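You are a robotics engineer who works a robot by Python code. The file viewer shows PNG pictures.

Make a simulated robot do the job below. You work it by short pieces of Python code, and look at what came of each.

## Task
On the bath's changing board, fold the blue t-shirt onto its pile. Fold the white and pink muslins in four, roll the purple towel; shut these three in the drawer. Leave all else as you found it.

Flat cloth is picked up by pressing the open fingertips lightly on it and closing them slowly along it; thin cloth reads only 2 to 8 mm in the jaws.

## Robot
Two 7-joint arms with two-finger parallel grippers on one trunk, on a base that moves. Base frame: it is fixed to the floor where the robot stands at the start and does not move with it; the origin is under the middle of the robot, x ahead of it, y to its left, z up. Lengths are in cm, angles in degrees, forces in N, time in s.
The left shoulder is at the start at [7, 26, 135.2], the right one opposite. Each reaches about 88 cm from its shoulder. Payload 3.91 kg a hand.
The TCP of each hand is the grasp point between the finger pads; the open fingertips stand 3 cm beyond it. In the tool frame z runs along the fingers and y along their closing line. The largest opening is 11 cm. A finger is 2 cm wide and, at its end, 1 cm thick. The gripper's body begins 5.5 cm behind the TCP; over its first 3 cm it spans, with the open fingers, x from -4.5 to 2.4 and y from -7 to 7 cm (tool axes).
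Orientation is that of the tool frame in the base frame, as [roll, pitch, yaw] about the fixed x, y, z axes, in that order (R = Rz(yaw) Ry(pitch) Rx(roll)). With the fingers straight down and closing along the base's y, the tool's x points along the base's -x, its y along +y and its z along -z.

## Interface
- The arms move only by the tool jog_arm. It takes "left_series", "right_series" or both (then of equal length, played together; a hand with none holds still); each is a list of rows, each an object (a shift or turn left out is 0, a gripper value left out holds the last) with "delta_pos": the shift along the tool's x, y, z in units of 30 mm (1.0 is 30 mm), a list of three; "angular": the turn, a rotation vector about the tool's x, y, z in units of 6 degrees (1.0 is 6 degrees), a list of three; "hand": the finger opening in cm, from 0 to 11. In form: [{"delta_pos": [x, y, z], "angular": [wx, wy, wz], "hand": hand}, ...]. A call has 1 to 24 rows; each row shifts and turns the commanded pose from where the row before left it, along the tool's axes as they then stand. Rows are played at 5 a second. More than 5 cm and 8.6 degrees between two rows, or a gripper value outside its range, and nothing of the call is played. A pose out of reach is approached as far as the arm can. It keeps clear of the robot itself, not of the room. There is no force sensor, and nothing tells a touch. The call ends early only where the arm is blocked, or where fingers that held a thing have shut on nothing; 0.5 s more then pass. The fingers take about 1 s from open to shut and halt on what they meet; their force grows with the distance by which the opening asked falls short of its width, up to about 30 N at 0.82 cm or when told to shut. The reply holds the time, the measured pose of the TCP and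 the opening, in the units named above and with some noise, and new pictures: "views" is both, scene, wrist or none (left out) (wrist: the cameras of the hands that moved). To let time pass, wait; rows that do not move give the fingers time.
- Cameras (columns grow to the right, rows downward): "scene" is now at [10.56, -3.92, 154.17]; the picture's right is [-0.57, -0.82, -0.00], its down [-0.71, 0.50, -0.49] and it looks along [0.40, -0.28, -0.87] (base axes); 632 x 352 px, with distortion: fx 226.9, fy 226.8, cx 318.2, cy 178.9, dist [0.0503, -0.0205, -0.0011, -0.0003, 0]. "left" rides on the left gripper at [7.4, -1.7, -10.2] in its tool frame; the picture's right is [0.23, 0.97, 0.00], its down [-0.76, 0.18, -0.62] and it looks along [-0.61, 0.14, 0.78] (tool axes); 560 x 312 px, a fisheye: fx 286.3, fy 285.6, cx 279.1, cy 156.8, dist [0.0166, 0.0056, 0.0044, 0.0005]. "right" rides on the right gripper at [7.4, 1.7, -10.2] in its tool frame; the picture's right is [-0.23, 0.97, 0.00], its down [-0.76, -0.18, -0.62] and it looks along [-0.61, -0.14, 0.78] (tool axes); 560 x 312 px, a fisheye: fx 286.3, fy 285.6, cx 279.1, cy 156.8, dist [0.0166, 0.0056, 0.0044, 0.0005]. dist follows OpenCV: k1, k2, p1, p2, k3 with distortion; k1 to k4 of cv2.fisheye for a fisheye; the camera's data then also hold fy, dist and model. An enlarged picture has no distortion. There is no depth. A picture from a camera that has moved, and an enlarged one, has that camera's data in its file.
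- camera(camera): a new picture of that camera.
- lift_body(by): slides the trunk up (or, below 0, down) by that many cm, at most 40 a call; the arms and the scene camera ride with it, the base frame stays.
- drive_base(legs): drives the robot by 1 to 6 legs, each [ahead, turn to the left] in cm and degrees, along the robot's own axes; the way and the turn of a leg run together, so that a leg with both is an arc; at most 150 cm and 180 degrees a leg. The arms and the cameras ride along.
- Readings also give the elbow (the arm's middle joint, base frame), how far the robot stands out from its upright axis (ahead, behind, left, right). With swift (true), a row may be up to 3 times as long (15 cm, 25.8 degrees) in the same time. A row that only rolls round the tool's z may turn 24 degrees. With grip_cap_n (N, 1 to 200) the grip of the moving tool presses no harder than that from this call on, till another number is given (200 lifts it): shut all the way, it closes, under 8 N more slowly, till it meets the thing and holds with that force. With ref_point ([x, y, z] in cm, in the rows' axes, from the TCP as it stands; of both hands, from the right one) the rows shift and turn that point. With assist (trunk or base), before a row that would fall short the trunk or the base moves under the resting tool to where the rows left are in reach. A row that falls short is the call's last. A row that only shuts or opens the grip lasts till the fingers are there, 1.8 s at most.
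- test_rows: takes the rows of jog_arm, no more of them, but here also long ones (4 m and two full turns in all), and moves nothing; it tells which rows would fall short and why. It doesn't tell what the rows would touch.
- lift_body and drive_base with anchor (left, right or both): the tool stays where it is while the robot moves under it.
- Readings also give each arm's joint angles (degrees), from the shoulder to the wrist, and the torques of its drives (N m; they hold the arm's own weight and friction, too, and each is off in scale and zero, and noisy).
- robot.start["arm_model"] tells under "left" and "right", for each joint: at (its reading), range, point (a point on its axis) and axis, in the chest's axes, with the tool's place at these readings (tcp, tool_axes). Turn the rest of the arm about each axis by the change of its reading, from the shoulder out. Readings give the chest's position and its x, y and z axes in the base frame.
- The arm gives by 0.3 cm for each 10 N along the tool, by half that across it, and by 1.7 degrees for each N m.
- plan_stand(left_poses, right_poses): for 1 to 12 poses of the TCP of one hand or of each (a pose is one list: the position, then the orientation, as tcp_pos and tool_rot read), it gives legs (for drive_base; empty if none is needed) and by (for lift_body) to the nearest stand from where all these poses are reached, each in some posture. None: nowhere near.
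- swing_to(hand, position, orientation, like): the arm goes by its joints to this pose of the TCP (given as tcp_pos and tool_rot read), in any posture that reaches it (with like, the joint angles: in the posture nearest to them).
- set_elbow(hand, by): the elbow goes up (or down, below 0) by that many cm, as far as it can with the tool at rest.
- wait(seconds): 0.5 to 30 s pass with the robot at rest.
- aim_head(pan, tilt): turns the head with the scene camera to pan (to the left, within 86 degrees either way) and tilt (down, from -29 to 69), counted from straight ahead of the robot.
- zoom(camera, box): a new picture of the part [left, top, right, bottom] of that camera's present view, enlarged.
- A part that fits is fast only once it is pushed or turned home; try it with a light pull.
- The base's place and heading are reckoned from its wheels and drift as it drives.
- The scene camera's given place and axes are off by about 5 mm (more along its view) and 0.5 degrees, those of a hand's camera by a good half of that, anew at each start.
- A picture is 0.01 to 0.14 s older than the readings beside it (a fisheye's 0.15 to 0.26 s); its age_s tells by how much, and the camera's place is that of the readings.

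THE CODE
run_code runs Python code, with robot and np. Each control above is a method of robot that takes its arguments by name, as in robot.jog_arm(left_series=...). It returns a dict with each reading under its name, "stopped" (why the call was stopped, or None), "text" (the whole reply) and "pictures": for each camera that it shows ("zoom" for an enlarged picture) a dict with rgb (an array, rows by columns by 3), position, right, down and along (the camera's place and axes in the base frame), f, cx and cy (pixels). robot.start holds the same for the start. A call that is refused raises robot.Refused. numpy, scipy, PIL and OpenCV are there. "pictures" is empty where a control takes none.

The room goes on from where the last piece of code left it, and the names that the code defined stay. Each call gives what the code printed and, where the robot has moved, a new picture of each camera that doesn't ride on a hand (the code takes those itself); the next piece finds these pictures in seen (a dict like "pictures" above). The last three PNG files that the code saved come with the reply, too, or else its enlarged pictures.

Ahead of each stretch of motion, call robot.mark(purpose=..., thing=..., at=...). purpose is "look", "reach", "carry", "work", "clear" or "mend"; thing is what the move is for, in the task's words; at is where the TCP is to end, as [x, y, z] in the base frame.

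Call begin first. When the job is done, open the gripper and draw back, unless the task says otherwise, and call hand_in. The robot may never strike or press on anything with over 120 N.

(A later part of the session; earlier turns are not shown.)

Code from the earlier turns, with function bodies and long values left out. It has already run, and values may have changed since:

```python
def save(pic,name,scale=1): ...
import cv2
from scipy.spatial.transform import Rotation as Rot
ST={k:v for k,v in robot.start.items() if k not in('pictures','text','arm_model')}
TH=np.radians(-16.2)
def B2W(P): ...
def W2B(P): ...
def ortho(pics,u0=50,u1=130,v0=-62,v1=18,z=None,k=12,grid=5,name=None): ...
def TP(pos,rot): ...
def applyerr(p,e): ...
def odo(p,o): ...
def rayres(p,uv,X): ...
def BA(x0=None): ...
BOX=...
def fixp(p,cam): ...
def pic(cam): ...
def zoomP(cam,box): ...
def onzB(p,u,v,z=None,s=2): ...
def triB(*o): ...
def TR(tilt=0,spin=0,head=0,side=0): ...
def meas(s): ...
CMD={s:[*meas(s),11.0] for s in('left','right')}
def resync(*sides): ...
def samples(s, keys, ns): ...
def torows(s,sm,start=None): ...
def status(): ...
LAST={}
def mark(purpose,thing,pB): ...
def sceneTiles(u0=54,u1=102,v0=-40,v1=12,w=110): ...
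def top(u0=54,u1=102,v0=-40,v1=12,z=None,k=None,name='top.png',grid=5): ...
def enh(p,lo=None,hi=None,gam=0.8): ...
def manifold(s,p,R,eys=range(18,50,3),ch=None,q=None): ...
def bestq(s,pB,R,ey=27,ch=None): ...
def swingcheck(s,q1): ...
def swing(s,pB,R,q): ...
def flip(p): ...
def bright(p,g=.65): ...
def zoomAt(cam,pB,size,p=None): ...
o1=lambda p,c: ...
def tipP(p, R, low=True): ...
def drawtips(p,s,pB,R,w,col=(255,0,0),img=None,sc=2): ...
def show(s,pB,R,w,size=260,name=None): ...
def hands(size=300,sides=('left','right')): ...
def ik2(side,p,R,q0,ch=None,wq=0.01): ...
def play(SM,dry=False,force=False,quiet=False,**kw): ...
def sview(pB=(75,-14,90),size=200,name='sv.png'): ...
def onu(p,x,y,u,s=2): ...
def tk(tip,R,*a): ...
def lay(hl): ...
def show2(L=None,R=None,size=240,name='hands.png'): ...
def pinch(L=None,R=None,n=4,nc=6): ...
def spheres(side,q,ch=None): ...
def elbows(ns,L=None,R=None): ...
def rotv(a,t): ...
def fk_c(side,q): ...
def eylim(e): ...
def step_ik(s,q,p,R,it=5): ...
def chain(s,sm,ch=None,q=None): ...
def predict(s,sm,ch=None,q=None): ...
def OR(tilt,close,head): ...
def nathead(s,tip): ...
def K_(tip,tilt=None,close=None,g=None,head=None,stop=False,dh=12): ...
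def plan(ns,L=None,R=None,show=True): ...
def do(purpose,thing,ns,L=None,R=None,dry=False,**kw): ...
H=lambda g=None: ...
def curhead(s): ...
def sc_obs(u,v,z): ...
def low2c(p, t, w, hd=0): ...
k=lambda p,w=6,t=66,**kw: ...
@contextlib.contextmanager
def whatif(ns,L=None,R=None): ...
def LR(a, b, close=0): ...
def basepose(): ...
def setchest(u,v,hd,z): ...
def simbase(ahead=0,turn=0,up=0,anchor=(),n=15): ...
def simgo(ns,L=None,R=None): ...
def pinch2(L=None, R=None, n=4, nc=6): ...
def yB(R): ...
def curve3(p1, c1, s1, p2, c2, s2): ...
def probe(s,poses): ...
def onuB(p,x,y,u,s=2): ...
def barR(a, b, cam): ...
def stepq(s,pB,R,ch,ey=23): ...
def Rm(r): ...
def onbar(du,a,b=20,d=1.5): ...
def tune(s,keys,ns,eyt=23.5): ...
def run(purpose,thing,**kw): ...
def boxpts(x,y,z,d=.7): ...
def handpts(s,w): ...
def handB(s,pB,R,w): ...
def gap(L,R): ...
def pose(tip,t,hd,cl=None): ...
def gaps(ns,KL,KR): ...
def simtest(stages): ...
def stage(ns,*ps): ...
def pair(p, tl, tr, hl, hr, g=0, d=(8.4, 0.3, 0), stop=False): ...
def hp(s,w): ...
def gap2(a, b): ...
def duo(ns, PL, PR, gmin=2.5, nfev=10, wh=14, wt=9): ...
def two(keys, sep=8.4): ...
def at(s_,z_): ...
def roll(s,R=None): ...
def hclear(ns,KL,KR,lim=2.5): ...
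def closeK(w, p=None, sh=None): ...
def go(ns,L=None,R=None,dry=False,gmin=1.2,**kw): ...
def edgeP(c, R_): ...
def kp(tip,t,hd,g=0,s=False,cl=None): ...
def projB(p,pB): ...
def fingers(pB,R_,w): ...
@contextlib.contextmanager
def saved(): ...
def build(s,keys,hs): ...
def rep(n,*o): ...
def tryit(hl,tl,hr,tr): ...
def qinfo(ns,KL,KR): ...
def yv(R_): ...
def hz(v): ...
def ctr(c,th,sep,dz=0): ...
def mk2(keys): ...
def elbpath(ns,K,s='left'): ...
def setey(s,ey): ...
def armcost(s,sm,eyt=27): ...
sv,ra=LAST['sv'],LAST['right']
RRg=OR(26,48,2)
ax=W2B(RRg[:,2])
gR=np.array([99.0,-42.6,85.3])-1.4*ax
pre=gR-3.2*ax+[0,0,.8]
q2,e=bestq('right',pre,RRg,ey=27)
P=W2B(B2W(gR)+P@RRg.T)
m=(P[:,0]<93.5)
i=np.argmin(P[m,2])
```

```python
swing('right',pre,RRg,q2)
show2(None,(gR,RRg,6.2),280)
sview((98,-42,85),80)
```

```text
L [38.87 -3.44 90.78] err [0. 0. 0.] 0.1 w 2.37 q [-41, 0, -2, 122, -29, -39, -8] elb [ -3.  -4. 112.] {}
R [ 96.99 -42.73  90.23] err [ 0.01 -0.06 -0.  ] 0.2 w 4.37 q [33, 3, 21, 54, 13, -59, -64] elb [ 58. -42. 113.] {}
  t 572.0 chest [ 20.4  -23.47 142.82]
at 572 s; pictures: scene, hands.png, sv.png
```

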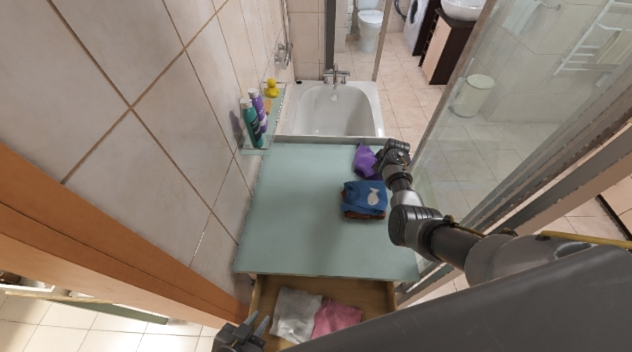

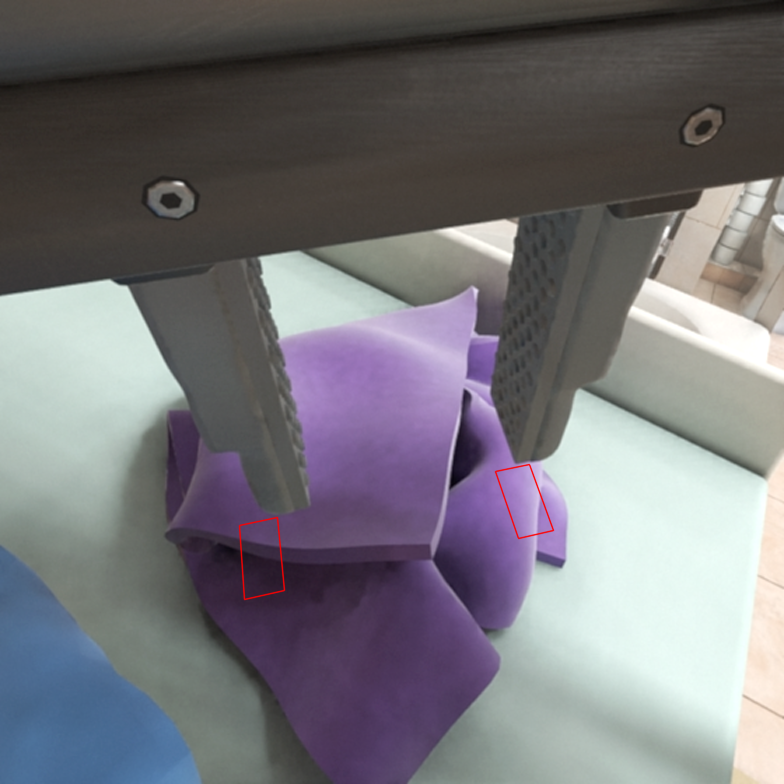

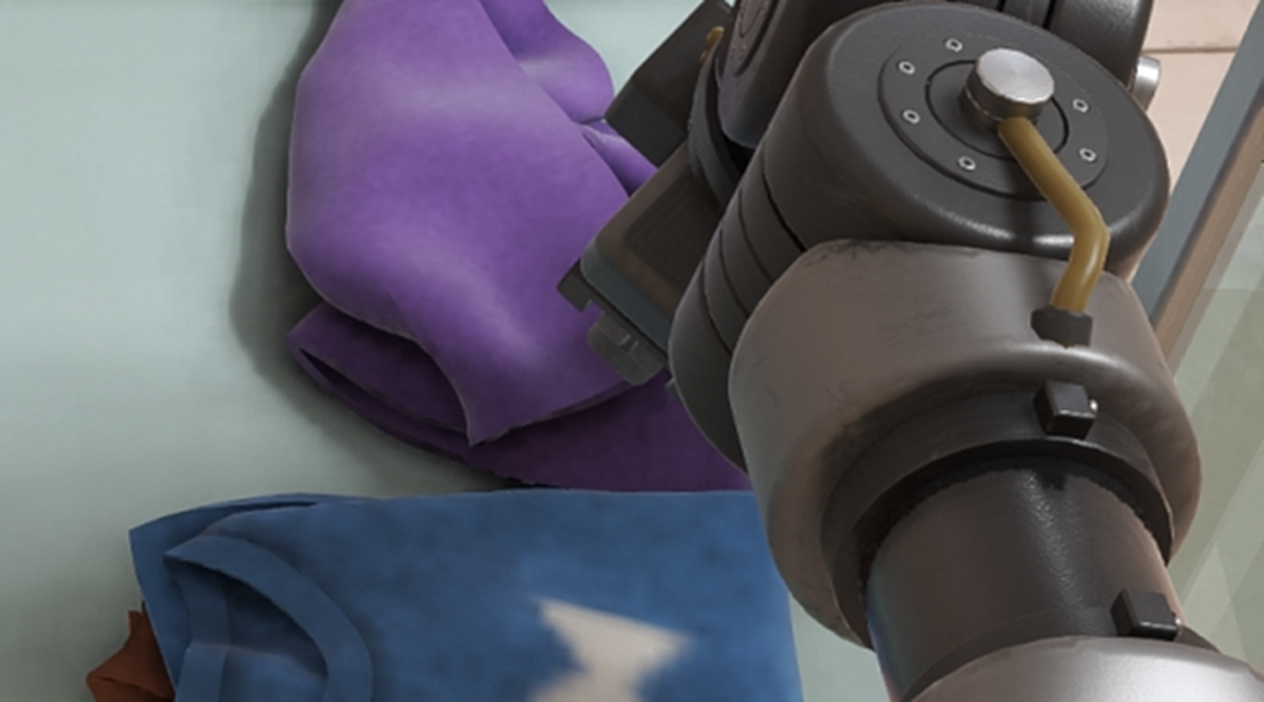

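```python
ra=LAST['right']
for px in((432,557),(330,562),(270,558),(200,540)): print(px,[onzB(ra,*px,z,1.4).round(1).tolist() for z in(84,84.6,85.2)])
Rb=Rot.from_euler('z',-TH).as_matrix()@RRg
for sg in(1,-1):
    for xs in(-1,1):
        c=gR+3*Rb[:,2]+sg*3.1*Rb[:,1]+xs*Rb[:,0];t=(84.8-c[2])/Rb[2,2];print(sg,xs,c.round(1),(c+t*Rb[:,2]).round(1))
```

```text
(432, 557) [[99.4, -43.9, 84.0], [98.8, -44.0, 84.6], [98.3, -44.2, 85.2]]
(330, 562) [[97.4, -42.1, 84.0], [96.9, -42.3, 84.6], [96.5, -42.5, 85.2]]
(270, 558) [[96.5, -41.0, 84.0], [96.1, -41.3, 84.6], [95.6, -41.5, 85.2]]
(200, 540) [[95.7, -39.4, 84.0], [95.3, -39.8, 84.6], [94.9, -40.2, 85.2]]
1 -1 [ 98.2 -39.8  83.2] [ 97.4 -39.8  84.8]
1 1 [ 97.  -41.2  82.6] [ 95.9 -41.3  84.8]
-1 -1 [102.4 -43.9  85.1] [102.5 -43.9  84.8]
-1 1 [101.2 -45.4  84.5] [101.1 -45.4  84.8]
at 572 s; pictures: none, as the robot has not moved
```

```python
RRg=OR(25,-55,3);Rb=Rot.from_euler('z',-TH).as_matrix()@RRg;ax=Rb[:,2]
gR=np.array([98.15,-42.35,83.6])-3*ax;wR=4.4
print(fingers(gR,RRg,wR))
pre=gR-3.6*ax+[0,0,.6]
q2,e=bestq('right',pre,RRg,ey=27);print(e);swingcheck('right',q2)
with saved():
    ST['right_joint angles']=q2.tolist();CMD['right'][0],CMD['right'][1]=B2W(pre),RRg
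    K2=[(gR,RRg,wR,'s')];ns=[3]
    elbows(ns,None,K2);elbpath(ns,K2,'right');qinfo(ns,None,K2);hclear(ns,None,K2,4)
P=hp('right',wR)[0];P=W2B(B2W(gR)+P@RRg.T);m=(P[:,0]<92.5)&(P[:,1]>-46);i=np.argmin(P[m,2]);print(P[m][i])
show2(None,(gR,RRg,wR),280)
```

```text
[[99.31, -40.36, 84.19], [96.05, -42.86, 82.61]]
0.0045660249552060194
right q [ 30.   2.  21.  59.  13. -62.  39.] elb [ 57. -41. 112.] {'pile': (-0.6, 17, np.float64(1.0))} path [[97.0, -43.0, 90.0], [97.0, -43.0, 90.0], [96.0, -43.0, 90.0], [96.0, -43.0, 90.0], [96.0, -43.0, 90.0], [95.0, -42.0, 90.0]]
right ey [29, 30] J5 [12, 10] {'pile': (1.5, 14)} 0.0
 elb [[58, -42, 112], [60, -42, 114]] clear [6.1, 5.8, 5.6]
   right J6 [-59, -51] J4 [54, 42]
 hand clear {('right', 'pile'): (0.0, 0)}
[ 92.45 -44.59  87.08]
at 572 s; pictures: hands.png
```

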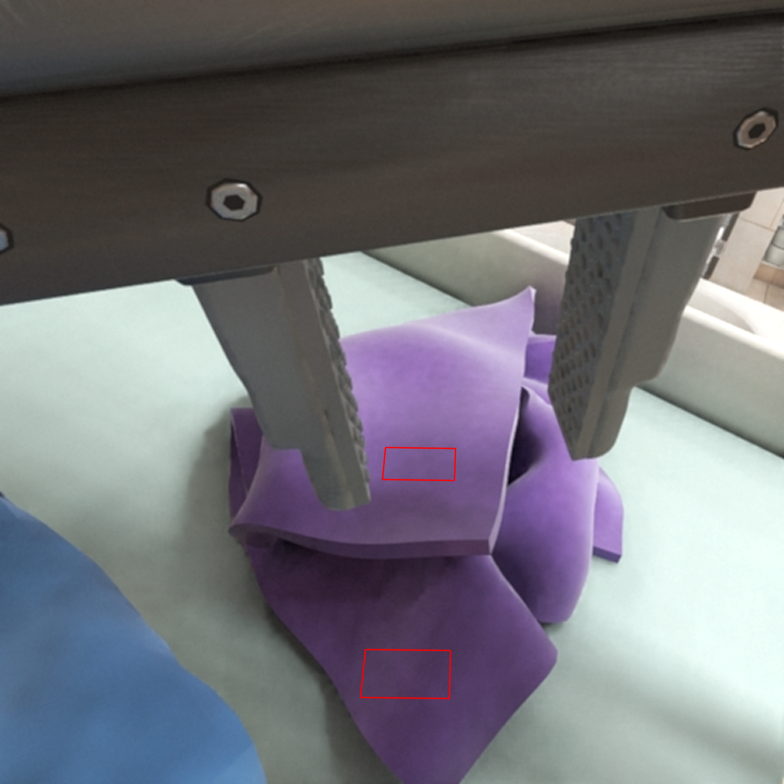

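```python
gR=gR+[0.3,-0.35,0];pre=gR-3.6*ax+[0,0,.6]
q2,e=bestq('right',pre,RRg,ey=27)
mark('reach','purple towel',gR)
swing('right',pre,RRg,q2)
nc,kk=closeK(wR)
go([3]+nc,R=[(gR,RRg,wR,'s')]+kk,quiet=True)
hands(280,('right',))
```

```text
L [38.88 -3.45 90.77] err [ 0.   -0.01 -0.01] 0.1 w 2.37 q [-41, 0, -2, 122, -29, -39, -8] elb [ -3.  -4. 112.] {}
R [ 95.67 -42.86  90.15] err [ 0.   -0.02 -0.03] 0.2 w 4.37 q [31, 2, 22, 58, 14, -62, 37] elb [ 57. -41. 112.] {}
  t 574.3 chest [ 20.4  -23.48 142.78]
L [38.88 -3.44 90.78] err [0.01 0.   0.  ] 0.1 w 2.37 q [-41, 0, -2, 122, -29, -39, -8] elb [ -3.  -4. 112.] {}
R [ 97.16 -42.83  86.31] err [-0.03 -0.07 -0.01] 0.1 w 0.25 q [36, 4, 24, 41, 11, -50, 39] elb [ 60. -42. 114.] {'pile': (1.5, 14)}
  t 577.8 chest [ 20.4  -23.46 142.78]
at 578 s; pictures: scene, hands.png
```

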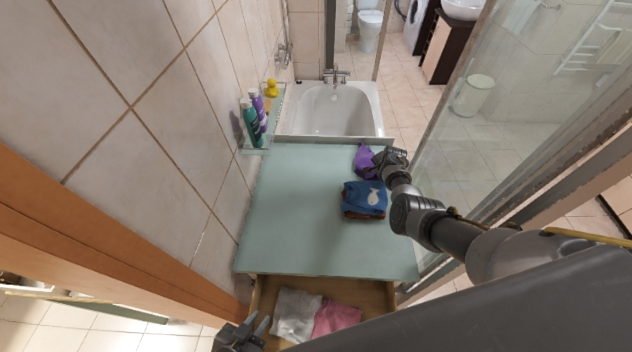

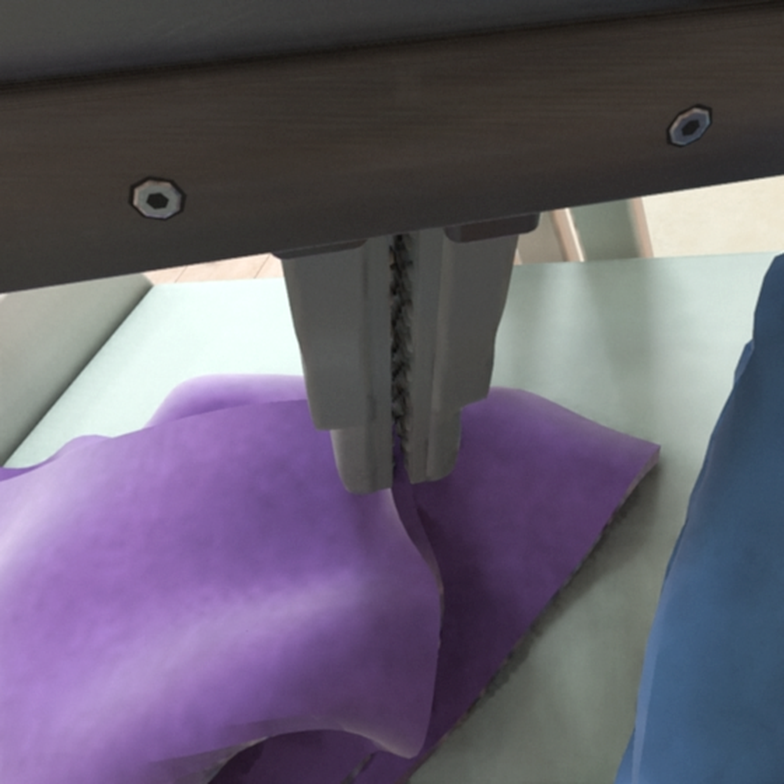

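```python
ns=[5,7,7]
_,KR=plan(ns,None,[K_([99,-38,97],44,-38,0),K_([98,-17,113],72,8,0),K_([88,-12,128],92,32,0,stop=True)])
elbpath(ns,KR,'right');qinfo(ns,None,KR);hclear(ns,None,KR,4)
go(ns,R=KR,dry=True)
```

```text
tilts [48, 72, 92]
R heads [8, 24, 33]
right ey [29, 27, 25, 24, 23, 23, 23, 23, 23, 22] J5 [11, 7, 2, -1, 1, 1, 1, 0, -1, -1] {'pile': (3.0, 14)} 0.01
 elb [[58, -41, 113], [54, -40, 110], [52, -39, 109], [51, -39, 109], [51, -38, 109], [52, -37, 110], [52, -37, 110], [51, -37, 109], [50, -37, 109], [49, -37, 109]] clear [6.2, 6.9, 7.6, 8.2, 8.7, 9.1, 9.5, 9.7, 9.9, 10.1, 10.2, 10.2, 10.2, 10.2, 10.3, 10.3, 10.4, 10.5, 10.5]
   right J6 [-52, -55, -54, -52, -49, -46, -44, -43, -43, -43] J4 [49, 68, 80, 87, 89, 90, 94, 102, 110, 114]
 hand clear {('right', 'pile'): (1.9, 0)}
rows 19 max step 4.3 cm 7.5 deg
  right q [20, -4, -13, 114, -1, -43, 2] ikerr 0.01 dq 10 maxJ5 11 elb [ 49. -37. 109.] {'pile': (3.0, 14)}
  test: every row is in reach
at 578 s; pictures: scene
```

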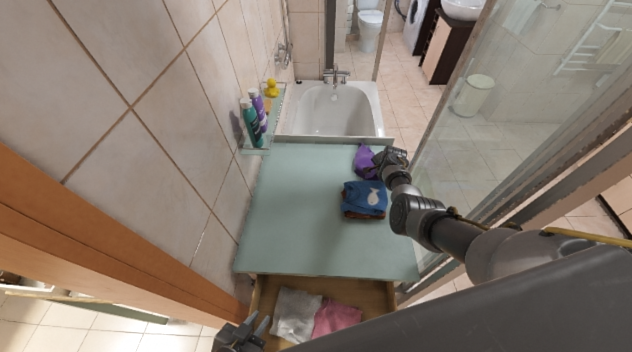

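```python
ns=[5,7,5]
_,KR=plan(ns,None,[K_([99,-38,97],46,-38,0),K_([99,-18,112],72,6,0),K_([92,-12.5,125],90,30,0,stop=True)])
mark('carry','purple towel',KR[-1][0])
go(ns,R=KR,quiet=True)
sview((92,-14,100),190)
z=flip(zoomP('left',[0,0,560,312]));LAST['lw']=z;save(cv2.resize(bright(z['rgb']),None,fx=1.4,fy=1.4),'a.png')
```

```text
tilts [49, 72, 90]
R heads [8, 23, 31]
right ey [29, 27, 25, 24, 23, 23, 23, 23, 23] J5 [11, 7, 1, -2, -1, 0, -1, 0, -1] {'pile': (3.0, 14)} 0.01
L [38.89 -3.44 90.78] err [0.02 0.01 0.  ] 0.0 w 2.37 q [-41, 0, -2, 122, -29, -39, -8] elb [ -3.  -4. 112.] {}
R [ 89.39 -14.03 125.9 ] err [-0.03  0.01 -0.  ] 0.2 w 0.25 q [23, -3, -12, 106, 1, -39, 2] elb [ 51. -38. 109.] {}
  t 581.6 chest [ 20.4  -23.46 142.83]
at 583 s; pictures: scene, sv.png, a.png
```

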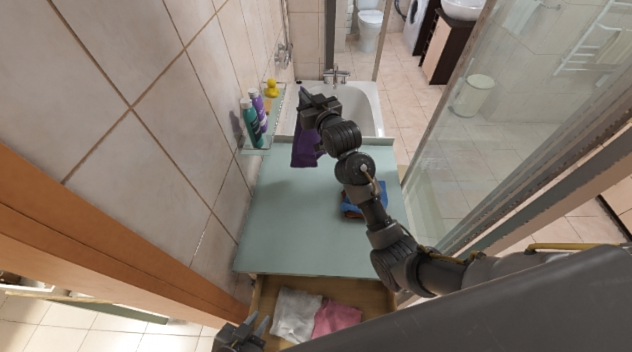

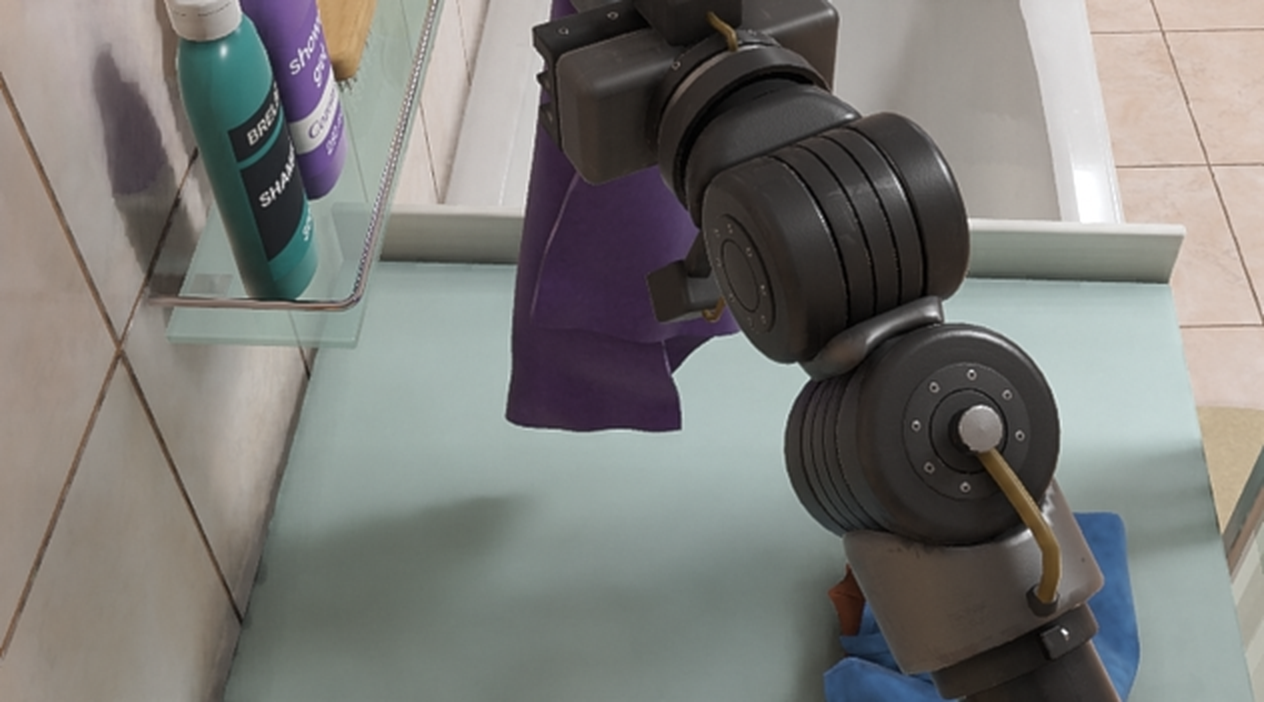

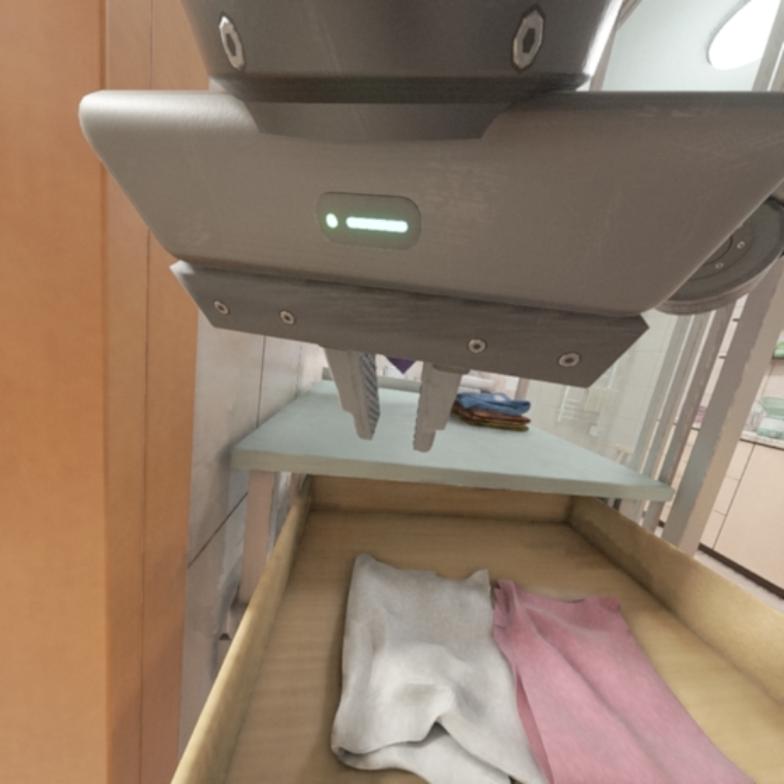

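```python
a=zoomAt('left',[92,-12,90],70);LAST['la']=a
b=flip(zoomP('left',[100,0,400,170]))
save(np.hstack([bright(a['rgb']),bright(b['rgb'])]),'a.png')
z=zoomAt('scene',[92,-14,98],90);LAST['sv']=z;save(cv2.resize(bright(z['rgb'],.6),None,fx=2,fy=2,interpolation=cv2.INTER_CUBIC),'b.png')
c=flip(zoomP('right',[0,0,560,312]));LAST['rw']=c;save(cv2.resize(bright(c['rgb']),None,fx=1.4,fy=1.4),'c.png')
```

```text
at 590 s; pictures: a.png, b.png, c.png
```

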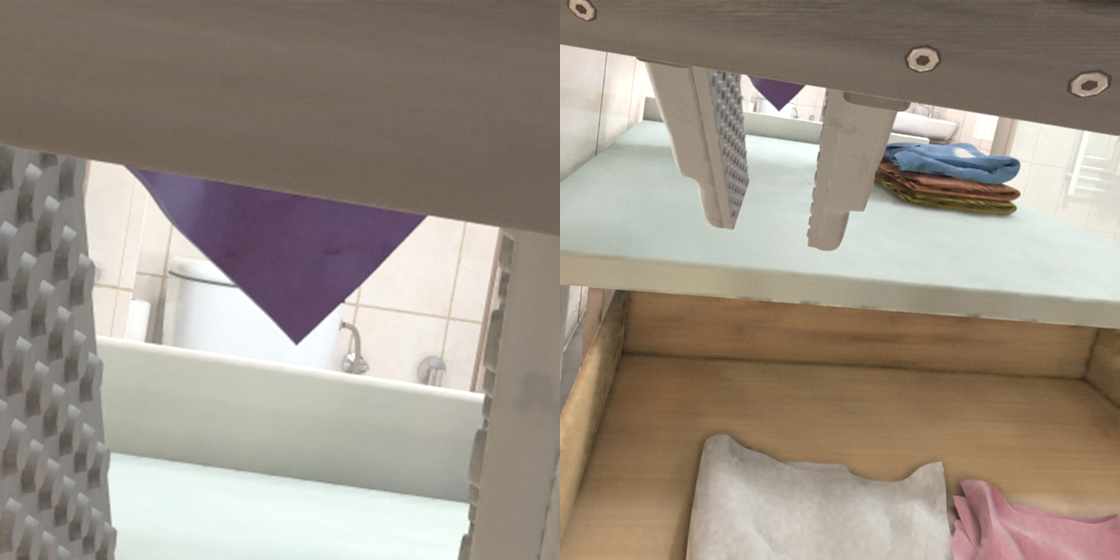

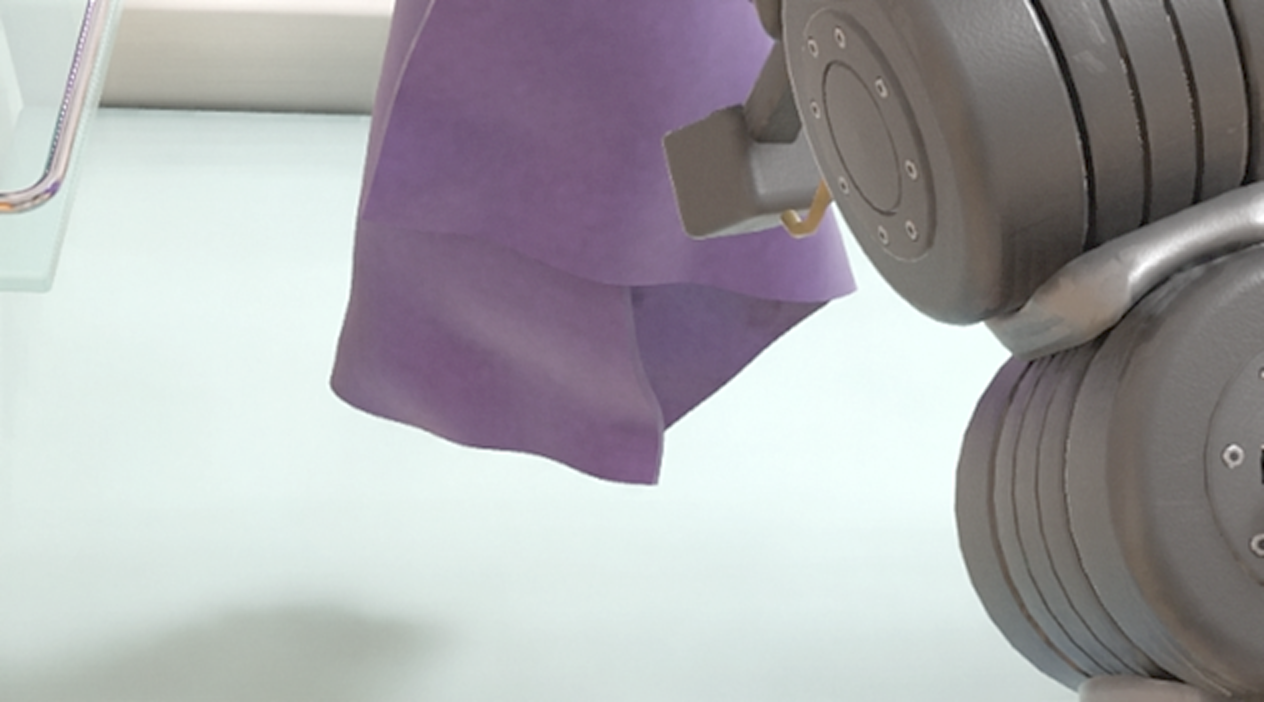

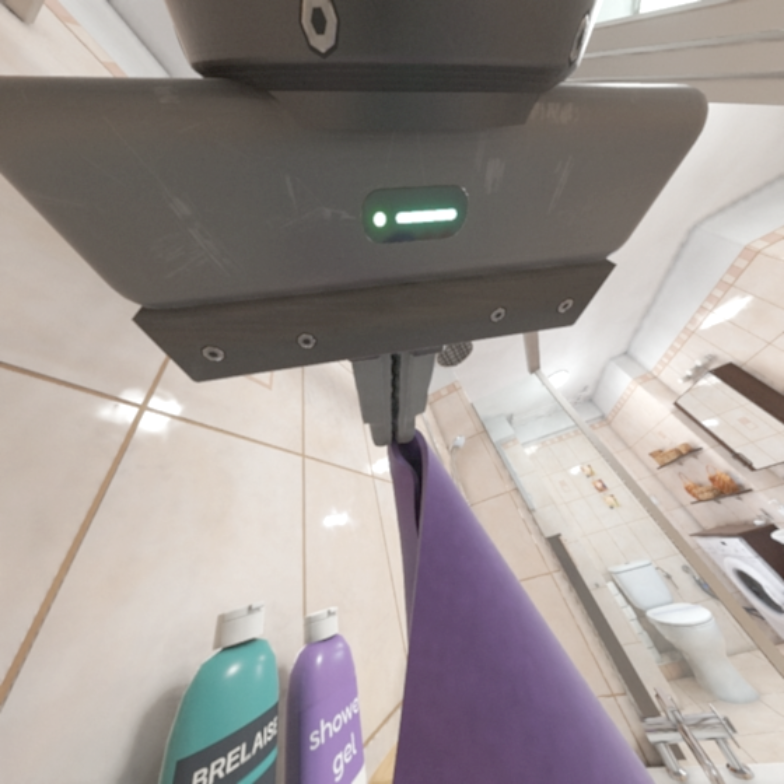

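```python
sv,la=LAST['sv'],LAST['la']
print(triB((sv,657,484,2),(la,297,343,1)))
for px in((657,484),(331,385),(856,290),(362,220),(633,287),(663,430)): print(px,[onuB(sv,*px,u,2).round(1).tolist() for u in(88,91,94)])
print([onuB(la,297,343,u,1).round(1).tolist() for u in(88,91,94,97)],[onuB(la,125,167,u,1).round(1).tolist() for u in(91,94)],[onuB(la,425,217,u,1).round(1).tolist() for u in(91,94)])
```

```text
(array([ 95.63, -13.89,  87.89]), array([0.3, 0.3]))
(657, 484) [[88.0, -15.0, 96.8], [91.0, -14.7, 93.3], [94.0, -14.3, 89.7]]
(331, 385) [[88.0, -6.6, 100.4], [91.0, -5.8, 97.0], [94.0, -5.0, 93.7]]
(856, 290) [[88.0, -20.3, 104.6], [91.0, -20.2, 101.5], [94.0, -20.2, 98.3]]
(362, 220) [[88.0, -8.1, 106.6], [91.0, -7.4, 103.5], [94.0, -6.6, 100.5]]
(633, 287) [[88.0, -14.7, 104.5], [91.0, -14.3, 101.3], [94.0, -14.0, 98.2]]
(663, 430) [[88.0, -15.3, 99.1], [91.0, -14.9, 95.6], [94.0, -14.6, 92.1]]
[[88.0, -12.2, 88.5], [91.0, -12.8, 88.3], [94.0, -13.3, 88.1], [97.0, -13.8, 87.9]] [[91.0, -6.6, 92.8], [94.0, -6.9, 92.8]] [[91.0, -16.1, 92.8], [94.0, -16.8, 92.8]]
at 590 s; pictures: none, as the robot has not moved
```

```python
import time, inspect
status()
for s in ('left','right'):
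    print(s, robot.start['arm_model'][s]['range'] if 'range' in robot.start['arm_model'][s] else robot.start['arm_model'][s].keys())
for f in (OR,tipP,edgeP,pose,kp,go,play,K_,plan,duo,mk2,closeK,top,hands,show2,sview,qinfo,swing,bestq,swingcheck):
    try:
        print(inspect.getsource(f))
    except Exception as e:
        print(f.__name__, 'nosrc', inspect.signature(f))
```

```text
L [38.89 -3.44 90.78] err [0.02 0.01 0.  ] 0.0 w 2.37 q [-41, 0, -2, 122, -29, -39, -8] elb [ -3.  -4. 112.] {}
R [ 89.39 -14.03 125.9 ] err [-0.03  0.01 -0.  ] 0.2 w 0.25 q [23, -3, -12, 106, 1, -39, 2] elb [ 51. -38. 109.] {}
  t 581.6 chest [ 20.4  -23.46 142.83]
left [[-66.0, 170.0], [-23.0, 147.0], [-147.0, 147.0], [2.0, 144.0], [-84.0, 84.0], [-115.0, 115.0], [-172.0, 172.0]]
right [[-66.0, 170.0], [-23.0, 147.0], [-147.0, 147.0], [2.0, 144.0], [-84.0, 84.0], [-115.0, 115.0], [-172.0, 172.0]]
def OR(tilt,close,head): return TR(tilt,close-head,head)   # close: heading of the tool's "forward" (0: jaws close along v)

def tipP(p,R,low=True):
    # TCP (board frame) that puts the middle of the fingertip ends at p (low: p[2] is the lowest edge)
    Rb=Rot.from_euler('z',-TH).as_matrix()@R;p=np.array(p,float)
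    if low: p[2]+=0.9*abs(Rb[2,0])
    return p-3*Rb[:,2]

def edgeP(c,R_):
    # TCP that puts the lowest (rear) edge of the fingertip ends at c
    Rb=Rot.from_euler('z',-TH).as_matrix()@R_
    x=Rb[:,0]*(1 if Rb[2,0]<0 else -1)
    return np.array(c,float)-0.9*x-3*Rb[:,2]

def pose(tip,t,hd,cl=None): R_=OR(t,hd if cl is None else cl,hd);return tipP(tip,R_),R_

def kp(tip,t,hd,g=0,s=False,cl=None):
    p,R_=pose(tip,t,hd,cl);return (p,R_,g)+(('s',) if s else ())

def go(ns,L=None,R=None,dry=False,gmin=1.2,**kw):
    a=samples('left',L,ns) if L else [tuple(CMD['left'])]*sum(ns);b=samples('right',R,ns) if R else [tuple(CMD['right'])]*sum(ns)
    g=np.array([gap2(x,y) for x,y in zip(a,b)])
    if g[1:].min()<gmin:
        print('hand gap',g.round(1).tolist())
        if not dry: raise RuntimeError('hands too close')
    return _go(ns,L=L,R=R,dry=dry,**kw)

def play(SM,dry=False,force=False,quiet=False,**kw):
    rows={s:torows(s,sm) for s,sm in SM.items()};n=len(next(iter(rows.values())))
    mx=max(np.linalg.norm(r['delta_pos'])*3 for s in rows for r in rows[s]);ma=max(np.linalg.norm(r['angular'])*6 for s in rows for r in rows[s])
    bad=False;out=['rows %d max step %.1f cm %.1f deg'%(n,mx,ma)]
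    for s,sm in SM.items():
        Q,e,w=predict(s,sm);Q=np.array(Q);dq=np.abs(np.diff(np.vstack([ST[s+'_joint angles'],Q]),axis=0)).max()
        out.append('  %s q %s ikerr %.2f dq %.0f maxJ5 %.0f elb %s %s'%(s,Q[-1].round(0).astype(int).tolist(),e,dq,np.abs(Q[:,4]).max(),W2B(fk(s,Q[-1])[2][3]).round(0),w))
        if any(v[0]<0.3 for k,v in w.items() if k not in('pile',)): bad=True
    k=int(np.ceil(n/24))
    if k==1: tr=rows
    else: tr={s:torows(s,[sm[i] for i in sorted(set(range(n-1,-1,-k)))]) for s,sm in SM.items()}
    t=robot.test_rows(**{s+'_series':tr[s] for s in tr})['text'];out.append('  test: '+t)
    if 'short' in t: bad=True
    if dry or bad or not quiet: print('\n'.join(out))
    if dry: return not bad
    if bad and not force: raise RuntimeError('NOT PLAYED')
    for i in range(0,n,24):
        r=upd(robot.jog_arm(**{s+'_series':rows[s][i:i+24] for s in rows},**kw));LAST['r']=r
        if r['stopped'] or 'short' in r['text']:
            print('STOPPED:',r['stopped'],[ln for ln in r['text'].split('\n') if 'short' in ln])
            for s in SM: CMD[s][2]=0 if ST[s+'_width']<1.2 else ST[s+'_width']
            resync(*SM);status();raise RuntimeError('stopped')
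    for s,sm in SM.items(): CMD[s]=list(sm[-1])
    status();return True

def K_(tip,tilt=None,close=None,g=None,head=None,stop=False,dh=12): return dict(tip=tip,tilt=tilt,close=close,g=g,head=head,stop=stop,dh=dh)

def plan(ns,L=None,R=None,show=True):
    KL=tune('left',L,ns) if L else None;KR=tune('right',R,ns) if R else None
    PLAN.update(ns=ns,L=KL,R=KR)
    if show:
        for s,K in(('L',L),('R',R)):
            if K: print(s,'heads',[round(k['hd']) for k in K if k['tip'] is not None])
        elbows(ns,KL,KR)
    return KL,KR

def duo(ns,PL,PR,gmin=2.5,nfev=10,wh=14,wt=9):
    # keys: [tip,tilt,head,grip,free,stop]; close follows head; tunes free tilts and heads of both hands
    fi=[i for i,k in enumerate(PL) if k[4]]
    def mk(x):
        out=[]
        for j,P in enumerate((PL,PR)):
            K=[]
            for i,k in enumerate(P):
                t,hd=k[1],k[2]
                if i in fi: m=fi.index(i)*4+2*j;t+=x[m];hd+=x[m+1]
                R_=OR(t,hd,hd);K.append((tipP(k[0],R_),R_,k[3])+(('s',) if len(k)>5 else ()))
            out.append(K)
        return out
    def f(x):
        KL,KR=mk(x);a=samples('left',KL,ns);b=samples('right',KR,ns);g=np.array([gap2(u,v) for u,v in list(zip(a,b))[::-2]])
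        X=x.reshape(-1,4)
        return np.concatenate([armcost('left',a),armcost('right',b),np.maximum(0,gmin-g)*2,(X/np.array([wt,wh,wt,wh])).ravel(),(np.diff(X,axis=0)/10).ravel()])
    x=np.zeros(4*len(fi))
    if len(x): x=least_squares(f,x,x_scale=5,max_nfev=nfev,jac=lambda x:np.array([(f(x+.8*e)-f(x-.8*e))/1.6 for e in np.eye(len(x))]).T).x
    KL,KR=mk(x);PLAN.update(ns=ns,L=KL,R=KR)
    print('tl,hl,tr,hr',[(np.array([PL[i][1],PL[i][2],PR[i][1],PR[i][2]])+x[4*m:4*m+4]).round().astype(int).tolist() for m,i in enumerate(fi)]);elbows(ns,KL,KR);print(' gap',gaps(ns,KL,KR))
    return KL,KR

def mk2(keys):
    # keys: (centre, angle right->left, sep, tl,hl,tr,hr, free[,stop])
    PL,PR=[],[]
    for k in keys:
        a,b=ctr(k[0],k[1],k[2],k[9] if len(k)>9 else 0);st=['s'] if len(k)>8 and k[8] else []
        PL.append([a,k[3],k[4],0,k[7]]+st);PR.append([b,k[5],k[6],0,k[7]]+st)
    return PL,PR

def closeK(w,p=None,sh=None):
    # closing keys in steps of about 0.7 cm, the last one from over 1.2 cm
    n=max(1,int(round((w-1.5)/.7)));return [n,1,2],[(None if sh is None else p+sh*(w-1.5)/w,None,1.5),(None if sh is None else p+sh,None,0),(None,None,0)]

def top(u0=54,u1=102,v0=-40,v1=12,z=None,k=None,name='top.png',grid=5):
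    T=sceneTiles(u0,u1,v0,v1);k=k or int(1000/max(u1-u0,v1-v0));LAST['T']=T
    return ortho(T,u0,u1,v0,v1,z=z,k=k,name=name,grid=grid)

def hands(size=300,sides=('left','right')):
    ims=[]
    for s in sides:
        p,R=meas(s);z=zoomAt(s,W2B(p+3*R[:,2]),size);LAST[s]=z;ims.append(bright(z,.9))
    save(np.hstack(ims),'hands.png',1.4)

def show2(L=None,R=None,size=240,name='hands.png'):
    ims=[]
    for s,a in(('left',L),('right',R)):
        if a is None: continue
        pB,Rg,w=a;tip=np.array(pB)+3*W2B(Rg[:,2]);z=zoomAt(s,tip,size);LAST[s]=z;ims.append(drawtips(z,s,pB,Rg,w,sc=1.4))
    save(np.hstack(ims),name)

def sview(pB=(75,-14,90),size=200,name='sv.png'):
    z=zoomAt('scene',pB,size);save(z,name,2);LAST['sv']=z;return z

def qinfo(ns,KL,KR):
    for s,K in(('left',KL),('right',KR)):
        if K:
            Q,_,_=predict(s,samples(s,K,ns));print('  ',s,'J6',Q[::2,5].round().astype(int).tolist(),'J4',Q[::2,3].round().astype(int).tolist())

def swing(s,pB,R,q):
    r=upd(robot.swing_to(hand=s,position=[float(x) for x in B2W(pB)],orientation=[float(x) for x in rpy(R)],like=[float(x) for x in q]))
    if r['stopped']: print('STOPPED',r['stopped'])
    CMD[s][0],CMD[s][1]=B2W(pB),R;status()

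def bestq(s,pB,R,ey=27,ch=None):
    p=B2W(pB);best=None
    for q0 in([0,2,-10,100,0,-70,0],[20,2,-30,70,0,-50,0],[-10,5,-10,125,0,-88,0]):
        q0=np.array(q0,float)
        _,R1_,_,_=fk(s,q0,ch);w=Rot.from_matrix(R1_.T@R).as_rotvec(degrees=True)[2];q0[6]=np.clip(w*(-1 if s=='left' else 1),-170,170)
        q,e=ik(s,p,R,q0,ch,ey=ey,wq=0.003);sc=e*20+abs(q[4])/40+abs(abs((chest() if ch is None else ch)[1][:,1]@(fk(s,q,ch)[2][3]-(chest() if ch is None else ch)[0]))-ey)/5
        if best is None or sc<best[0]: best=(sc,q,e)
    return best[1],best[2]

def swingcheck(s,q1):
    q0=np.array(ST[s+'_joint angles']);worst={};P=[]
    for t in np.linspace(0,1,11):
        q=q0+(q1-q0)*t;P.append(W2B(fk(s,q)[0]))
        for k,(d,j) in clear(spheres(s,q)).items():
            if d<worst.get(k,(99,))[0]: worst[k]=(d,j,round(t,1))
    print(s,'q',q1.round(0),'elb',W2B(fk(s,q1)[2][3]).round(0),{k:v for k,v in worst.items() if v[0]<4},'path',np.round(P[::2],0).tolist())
at 590 s; pictures: none, as the robot has not moved
```

```python
r=robot.camera(camera='scene');p=r['pictures']['scene'];save(p['rgb'],'scene.png',1.8)
z=sview((88,-12,103),190)
import inspect
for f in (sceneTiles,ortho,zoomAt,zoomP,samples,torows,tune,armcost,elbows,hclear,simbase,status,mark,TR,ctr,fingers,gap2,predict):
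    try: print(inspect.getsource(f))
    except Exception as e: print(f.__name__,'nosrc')
print(BOX)
```

```text
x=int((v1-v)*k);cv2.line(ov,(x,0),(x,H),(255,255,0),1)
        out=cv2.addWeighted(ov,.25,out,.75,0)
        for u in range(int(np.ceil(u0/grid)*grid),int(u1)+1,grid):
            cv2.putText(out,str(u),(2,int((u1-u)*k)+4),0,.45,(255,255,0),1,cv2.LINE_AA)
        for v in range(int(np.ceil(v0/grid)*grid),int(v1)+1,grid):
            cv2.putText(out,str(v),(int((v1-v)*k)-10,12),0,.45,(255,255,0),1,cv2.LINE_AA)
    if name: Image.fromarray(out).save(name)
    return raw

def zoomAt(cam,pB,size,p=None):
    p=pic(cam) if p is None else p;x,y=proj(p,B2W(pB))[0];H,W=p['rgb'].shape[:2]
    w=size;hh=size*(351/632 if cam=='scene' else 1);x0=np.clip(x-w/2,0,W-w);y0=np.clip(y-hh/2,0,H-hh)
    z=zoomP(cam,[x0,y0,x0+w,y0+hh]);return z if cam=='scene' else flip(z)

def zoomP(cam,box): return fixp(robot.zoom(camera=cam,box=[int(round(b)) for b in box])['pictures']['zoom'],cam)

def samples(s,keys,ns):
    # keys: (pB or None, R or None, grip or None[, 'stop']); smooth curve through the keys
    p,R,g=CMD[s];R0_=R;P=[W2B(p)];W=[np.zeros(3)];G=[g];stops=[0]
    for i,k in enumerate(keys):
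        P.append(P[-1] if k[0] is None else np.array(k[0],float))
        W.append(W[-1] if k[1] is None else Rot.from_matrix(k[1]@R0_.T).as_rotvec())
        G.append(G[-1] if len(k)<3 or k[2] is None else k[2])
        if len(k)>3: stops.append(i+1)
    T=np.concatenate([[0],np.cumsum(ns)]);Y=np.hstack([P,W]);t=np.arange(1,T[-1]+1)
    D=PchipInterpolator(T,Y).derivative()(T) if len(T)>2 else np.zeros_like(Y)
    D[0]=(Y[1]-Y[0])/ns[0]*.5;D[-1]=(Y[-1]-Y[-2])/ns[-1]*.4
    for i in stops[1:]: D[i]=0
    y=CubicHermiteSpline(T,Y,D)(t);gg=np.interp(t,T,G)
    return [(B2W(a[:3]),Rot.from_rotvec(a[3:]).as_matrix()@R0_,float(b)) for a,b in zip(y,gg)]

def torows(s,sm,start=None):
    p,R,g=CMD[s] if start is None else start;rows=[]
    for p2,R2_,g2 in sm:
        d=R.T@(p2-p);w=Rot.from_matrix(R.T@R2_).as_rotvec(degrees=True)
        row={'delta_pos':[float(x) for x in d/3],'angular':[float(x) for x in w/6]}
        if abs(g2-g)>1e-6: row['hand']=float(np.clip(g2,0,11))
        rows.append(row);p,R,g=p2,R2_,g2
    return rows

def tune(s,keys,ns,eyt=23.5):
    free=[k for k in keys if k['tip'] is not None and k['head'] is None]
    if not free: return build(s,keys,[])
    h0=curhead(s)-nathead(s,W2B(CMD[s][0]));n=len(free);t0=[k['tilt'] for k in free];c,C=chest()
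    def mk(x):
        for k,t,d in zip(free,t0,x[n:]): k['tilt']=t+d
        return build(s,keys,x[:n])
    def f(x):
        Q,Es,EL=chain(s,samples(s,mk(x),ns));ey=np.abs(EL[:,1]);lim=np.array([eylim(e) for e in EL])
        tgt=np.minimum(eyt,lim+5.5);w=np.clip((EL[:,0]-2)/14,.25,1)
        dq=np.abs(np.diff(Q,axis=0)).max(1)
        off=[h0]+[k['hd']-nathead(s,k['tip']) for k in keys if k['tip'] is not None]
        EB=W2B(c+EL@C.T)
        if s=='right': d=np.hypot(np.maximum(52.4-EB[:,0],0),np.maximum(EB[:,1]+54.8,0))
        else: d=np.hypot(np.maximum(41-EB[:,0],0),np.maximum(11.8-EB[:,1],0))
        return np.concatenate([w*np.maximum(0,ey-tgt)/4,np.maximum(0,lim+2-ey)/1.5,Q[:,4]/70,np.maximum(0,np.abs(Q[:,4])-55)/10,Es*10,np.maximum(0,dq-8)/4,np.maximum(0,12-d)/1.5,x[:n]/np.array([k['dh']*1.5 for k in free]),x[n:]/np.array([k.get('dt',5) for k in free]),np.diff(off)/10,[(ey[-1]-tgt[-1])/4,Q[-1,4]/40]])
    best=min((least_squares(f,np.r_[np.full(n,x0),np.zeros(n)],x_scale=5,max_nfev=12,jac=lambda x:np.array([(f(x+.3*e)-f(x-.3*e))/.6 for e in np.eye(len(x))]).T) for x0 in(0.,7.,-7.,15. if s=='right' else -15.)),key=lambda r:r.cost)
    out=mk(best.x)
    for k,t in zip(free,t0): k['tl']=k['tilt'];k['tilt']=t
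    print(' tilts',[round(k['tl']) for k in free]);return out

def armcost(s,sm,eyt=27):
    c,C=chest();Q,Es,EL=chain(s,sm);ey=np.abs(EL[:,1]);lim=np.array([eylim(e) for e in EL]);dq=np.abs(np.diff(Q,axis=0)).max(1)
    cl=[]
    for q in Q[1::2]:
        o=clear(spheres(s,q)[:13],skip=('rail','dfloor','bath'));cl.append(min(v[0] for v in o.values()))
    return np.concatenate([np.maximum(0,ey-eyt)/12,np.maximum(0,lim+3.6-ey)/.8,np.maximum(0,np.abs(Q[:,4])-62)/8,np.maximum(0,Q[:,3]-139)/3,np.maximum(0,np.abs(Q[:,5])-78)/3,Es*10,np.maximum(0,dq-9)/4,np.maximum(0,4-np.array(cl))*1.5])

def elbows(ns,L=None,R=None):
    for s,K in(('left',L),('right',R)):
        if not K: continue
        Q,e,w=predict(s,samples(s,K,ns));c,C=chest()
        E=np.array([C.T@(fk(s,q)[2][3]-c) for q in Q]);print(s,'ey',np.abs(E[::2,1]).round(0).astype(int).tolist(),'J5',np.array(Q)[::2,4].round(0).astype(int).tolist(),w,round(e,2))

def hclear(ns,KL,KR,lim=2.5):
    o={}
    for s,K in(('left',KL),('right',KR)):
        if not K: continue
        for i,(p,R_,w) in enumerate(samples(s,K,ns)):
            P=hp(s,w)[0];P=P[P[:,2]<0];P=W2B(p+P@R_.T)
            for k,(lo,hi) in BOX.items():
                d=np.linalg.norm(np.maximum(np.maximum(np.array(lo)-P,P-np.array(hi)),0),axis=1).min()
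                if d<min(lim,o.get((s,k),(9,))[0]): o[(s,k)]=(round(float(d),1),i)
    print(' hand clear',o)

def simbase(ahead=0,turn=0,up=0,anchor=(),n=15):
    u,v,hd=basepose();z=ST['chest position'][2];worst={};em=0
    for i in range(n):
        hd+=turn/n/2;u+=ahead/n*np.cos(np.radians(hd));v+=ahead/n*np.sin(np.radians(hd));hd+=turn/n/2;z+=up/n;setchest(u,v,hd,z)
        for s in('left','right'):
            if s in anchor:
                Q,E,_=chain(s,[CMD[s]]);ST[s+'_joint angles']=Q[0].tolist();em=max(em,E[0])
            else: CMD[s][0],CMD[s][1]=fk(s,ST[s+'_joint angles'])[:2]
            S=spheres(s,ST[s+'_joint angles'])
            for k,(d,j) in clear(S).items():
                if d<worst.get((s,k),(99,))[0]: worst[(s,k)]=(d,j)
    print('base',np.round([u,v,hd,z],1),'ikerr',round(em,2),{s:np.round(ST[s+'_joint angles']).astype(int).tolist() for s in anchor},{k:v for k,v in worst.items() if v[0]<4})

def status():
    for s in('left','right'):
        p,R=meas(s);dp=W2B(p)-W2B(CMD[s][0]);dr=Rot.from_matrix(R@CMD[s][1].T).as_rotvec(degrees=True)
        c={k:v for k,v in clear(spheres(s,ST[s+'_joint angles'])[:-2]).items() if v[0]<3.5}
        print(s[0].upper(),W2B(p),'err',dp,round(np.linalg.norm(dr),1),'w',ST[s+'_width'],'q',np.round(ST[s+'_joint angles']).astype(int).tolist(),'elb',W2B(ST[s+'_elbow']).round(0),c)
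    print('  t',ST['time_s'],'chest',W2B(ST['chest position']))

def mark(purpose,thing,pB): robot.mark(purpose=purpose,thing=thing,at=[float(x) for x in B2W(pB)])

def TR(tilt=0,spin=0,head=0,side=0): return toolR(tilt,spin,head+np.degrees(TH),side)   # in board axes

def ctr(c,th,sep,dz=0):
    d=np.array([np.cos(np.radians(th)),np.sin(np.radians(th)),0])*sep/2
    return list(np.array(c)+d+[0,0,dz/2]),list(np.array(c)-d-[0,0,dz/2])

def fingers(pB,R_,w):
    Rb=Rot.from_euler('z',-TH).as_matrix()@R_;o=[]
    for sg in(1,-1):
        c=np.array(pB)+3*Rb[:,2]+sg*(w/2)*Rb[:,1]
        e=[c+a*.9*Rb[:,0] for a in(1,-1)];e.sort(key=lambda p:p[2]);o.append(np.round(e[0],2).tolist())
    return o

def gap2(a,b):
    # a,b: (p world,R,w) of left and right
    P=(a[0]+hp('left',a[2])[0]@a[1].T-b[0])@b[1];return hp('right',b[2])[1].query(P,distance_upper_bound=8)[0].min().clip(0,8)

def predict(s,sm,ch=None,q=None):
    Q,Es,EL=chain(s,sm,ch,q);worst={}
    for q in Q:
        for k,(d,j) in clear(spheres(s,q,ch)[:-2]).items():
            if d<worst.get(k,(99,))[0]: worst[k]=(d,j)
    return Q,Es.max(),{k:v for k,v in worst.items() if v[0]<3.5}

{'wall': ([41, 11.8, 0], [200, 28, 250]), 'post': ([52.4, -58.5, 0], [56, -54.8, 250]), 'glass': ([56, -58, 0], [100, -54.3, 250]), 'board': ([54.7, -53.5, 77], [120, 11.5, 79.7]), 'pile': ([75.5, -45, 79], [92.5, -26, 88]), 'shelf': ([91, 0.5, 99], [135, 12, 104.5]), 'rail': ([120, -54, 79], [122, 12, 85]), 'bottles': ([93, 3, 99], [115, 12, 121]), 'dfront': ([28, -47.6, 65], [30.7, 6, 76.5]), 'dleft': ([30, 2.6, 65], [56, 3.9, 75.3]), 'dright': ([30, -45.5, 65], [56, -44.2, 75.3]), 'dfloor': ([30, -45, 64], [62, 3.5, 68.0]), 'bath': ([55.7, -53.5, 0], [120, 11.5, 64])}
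at 590 s; pictures: scene.png, sv.png
```

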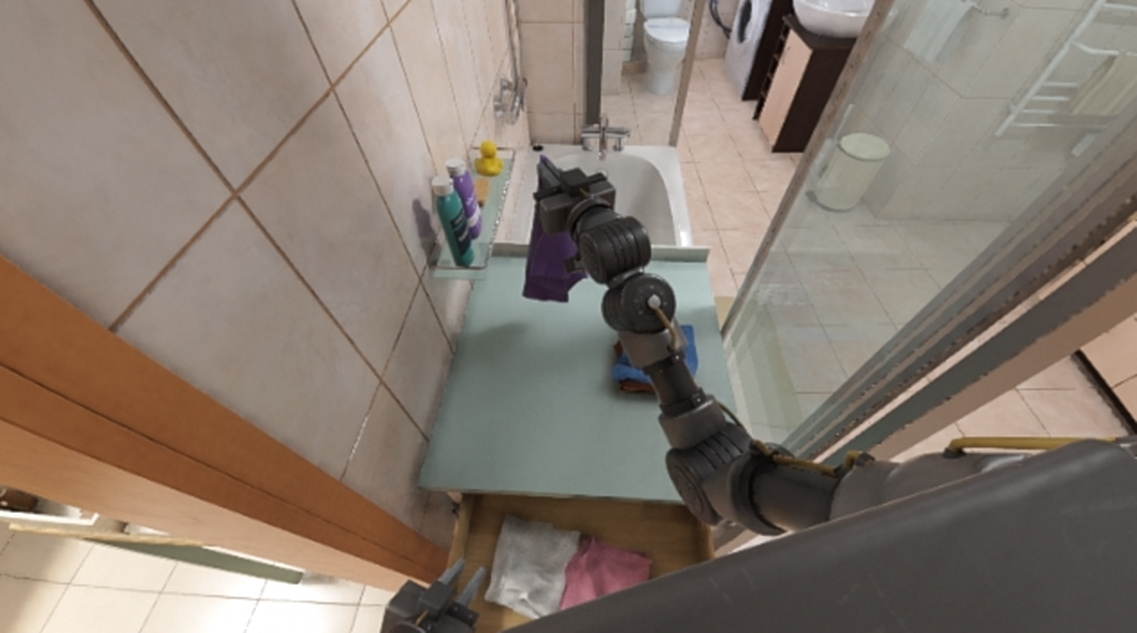

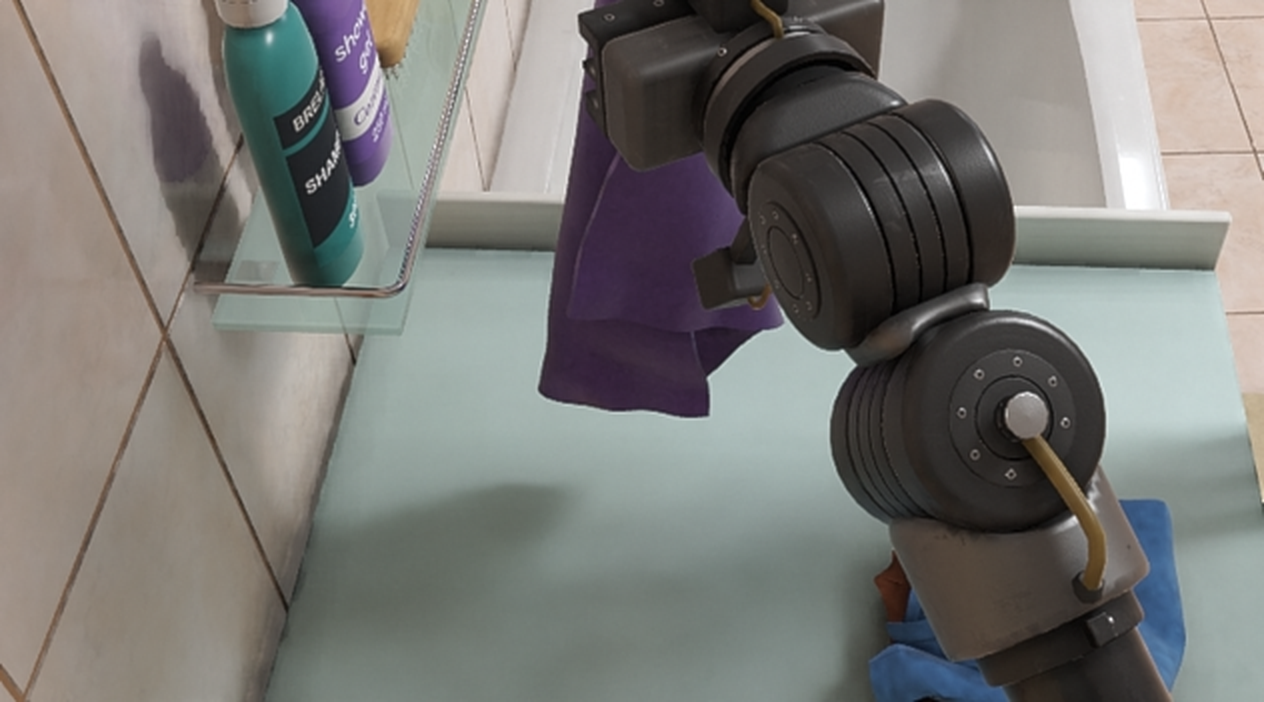

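```python
z=flip(zoomP('right',[0,0,560,312]));save(bright(z,.8),'r.png',1.8)
z=flip(zoomP('left',[0,0,560,312]));save(bright(z,.8),'l.png',1.8)
for s in ('left','right'):
    p,R=meas(s);print(s,W2B(R[:,0]),W2B(R[:,1]),W2B(R[:,2]))
```

```text
left [-0.68  0.22 -0.7 ] [ 0.3   0.95 -0.  ] [ 0.66 -0.21 -0.72]
right [-0.01  0.01 -1.  ] [-0.51  0.86  0.02] [ 0.86  0.51 -0.  ]
at 590 s; pictures: r.png, l.png
```

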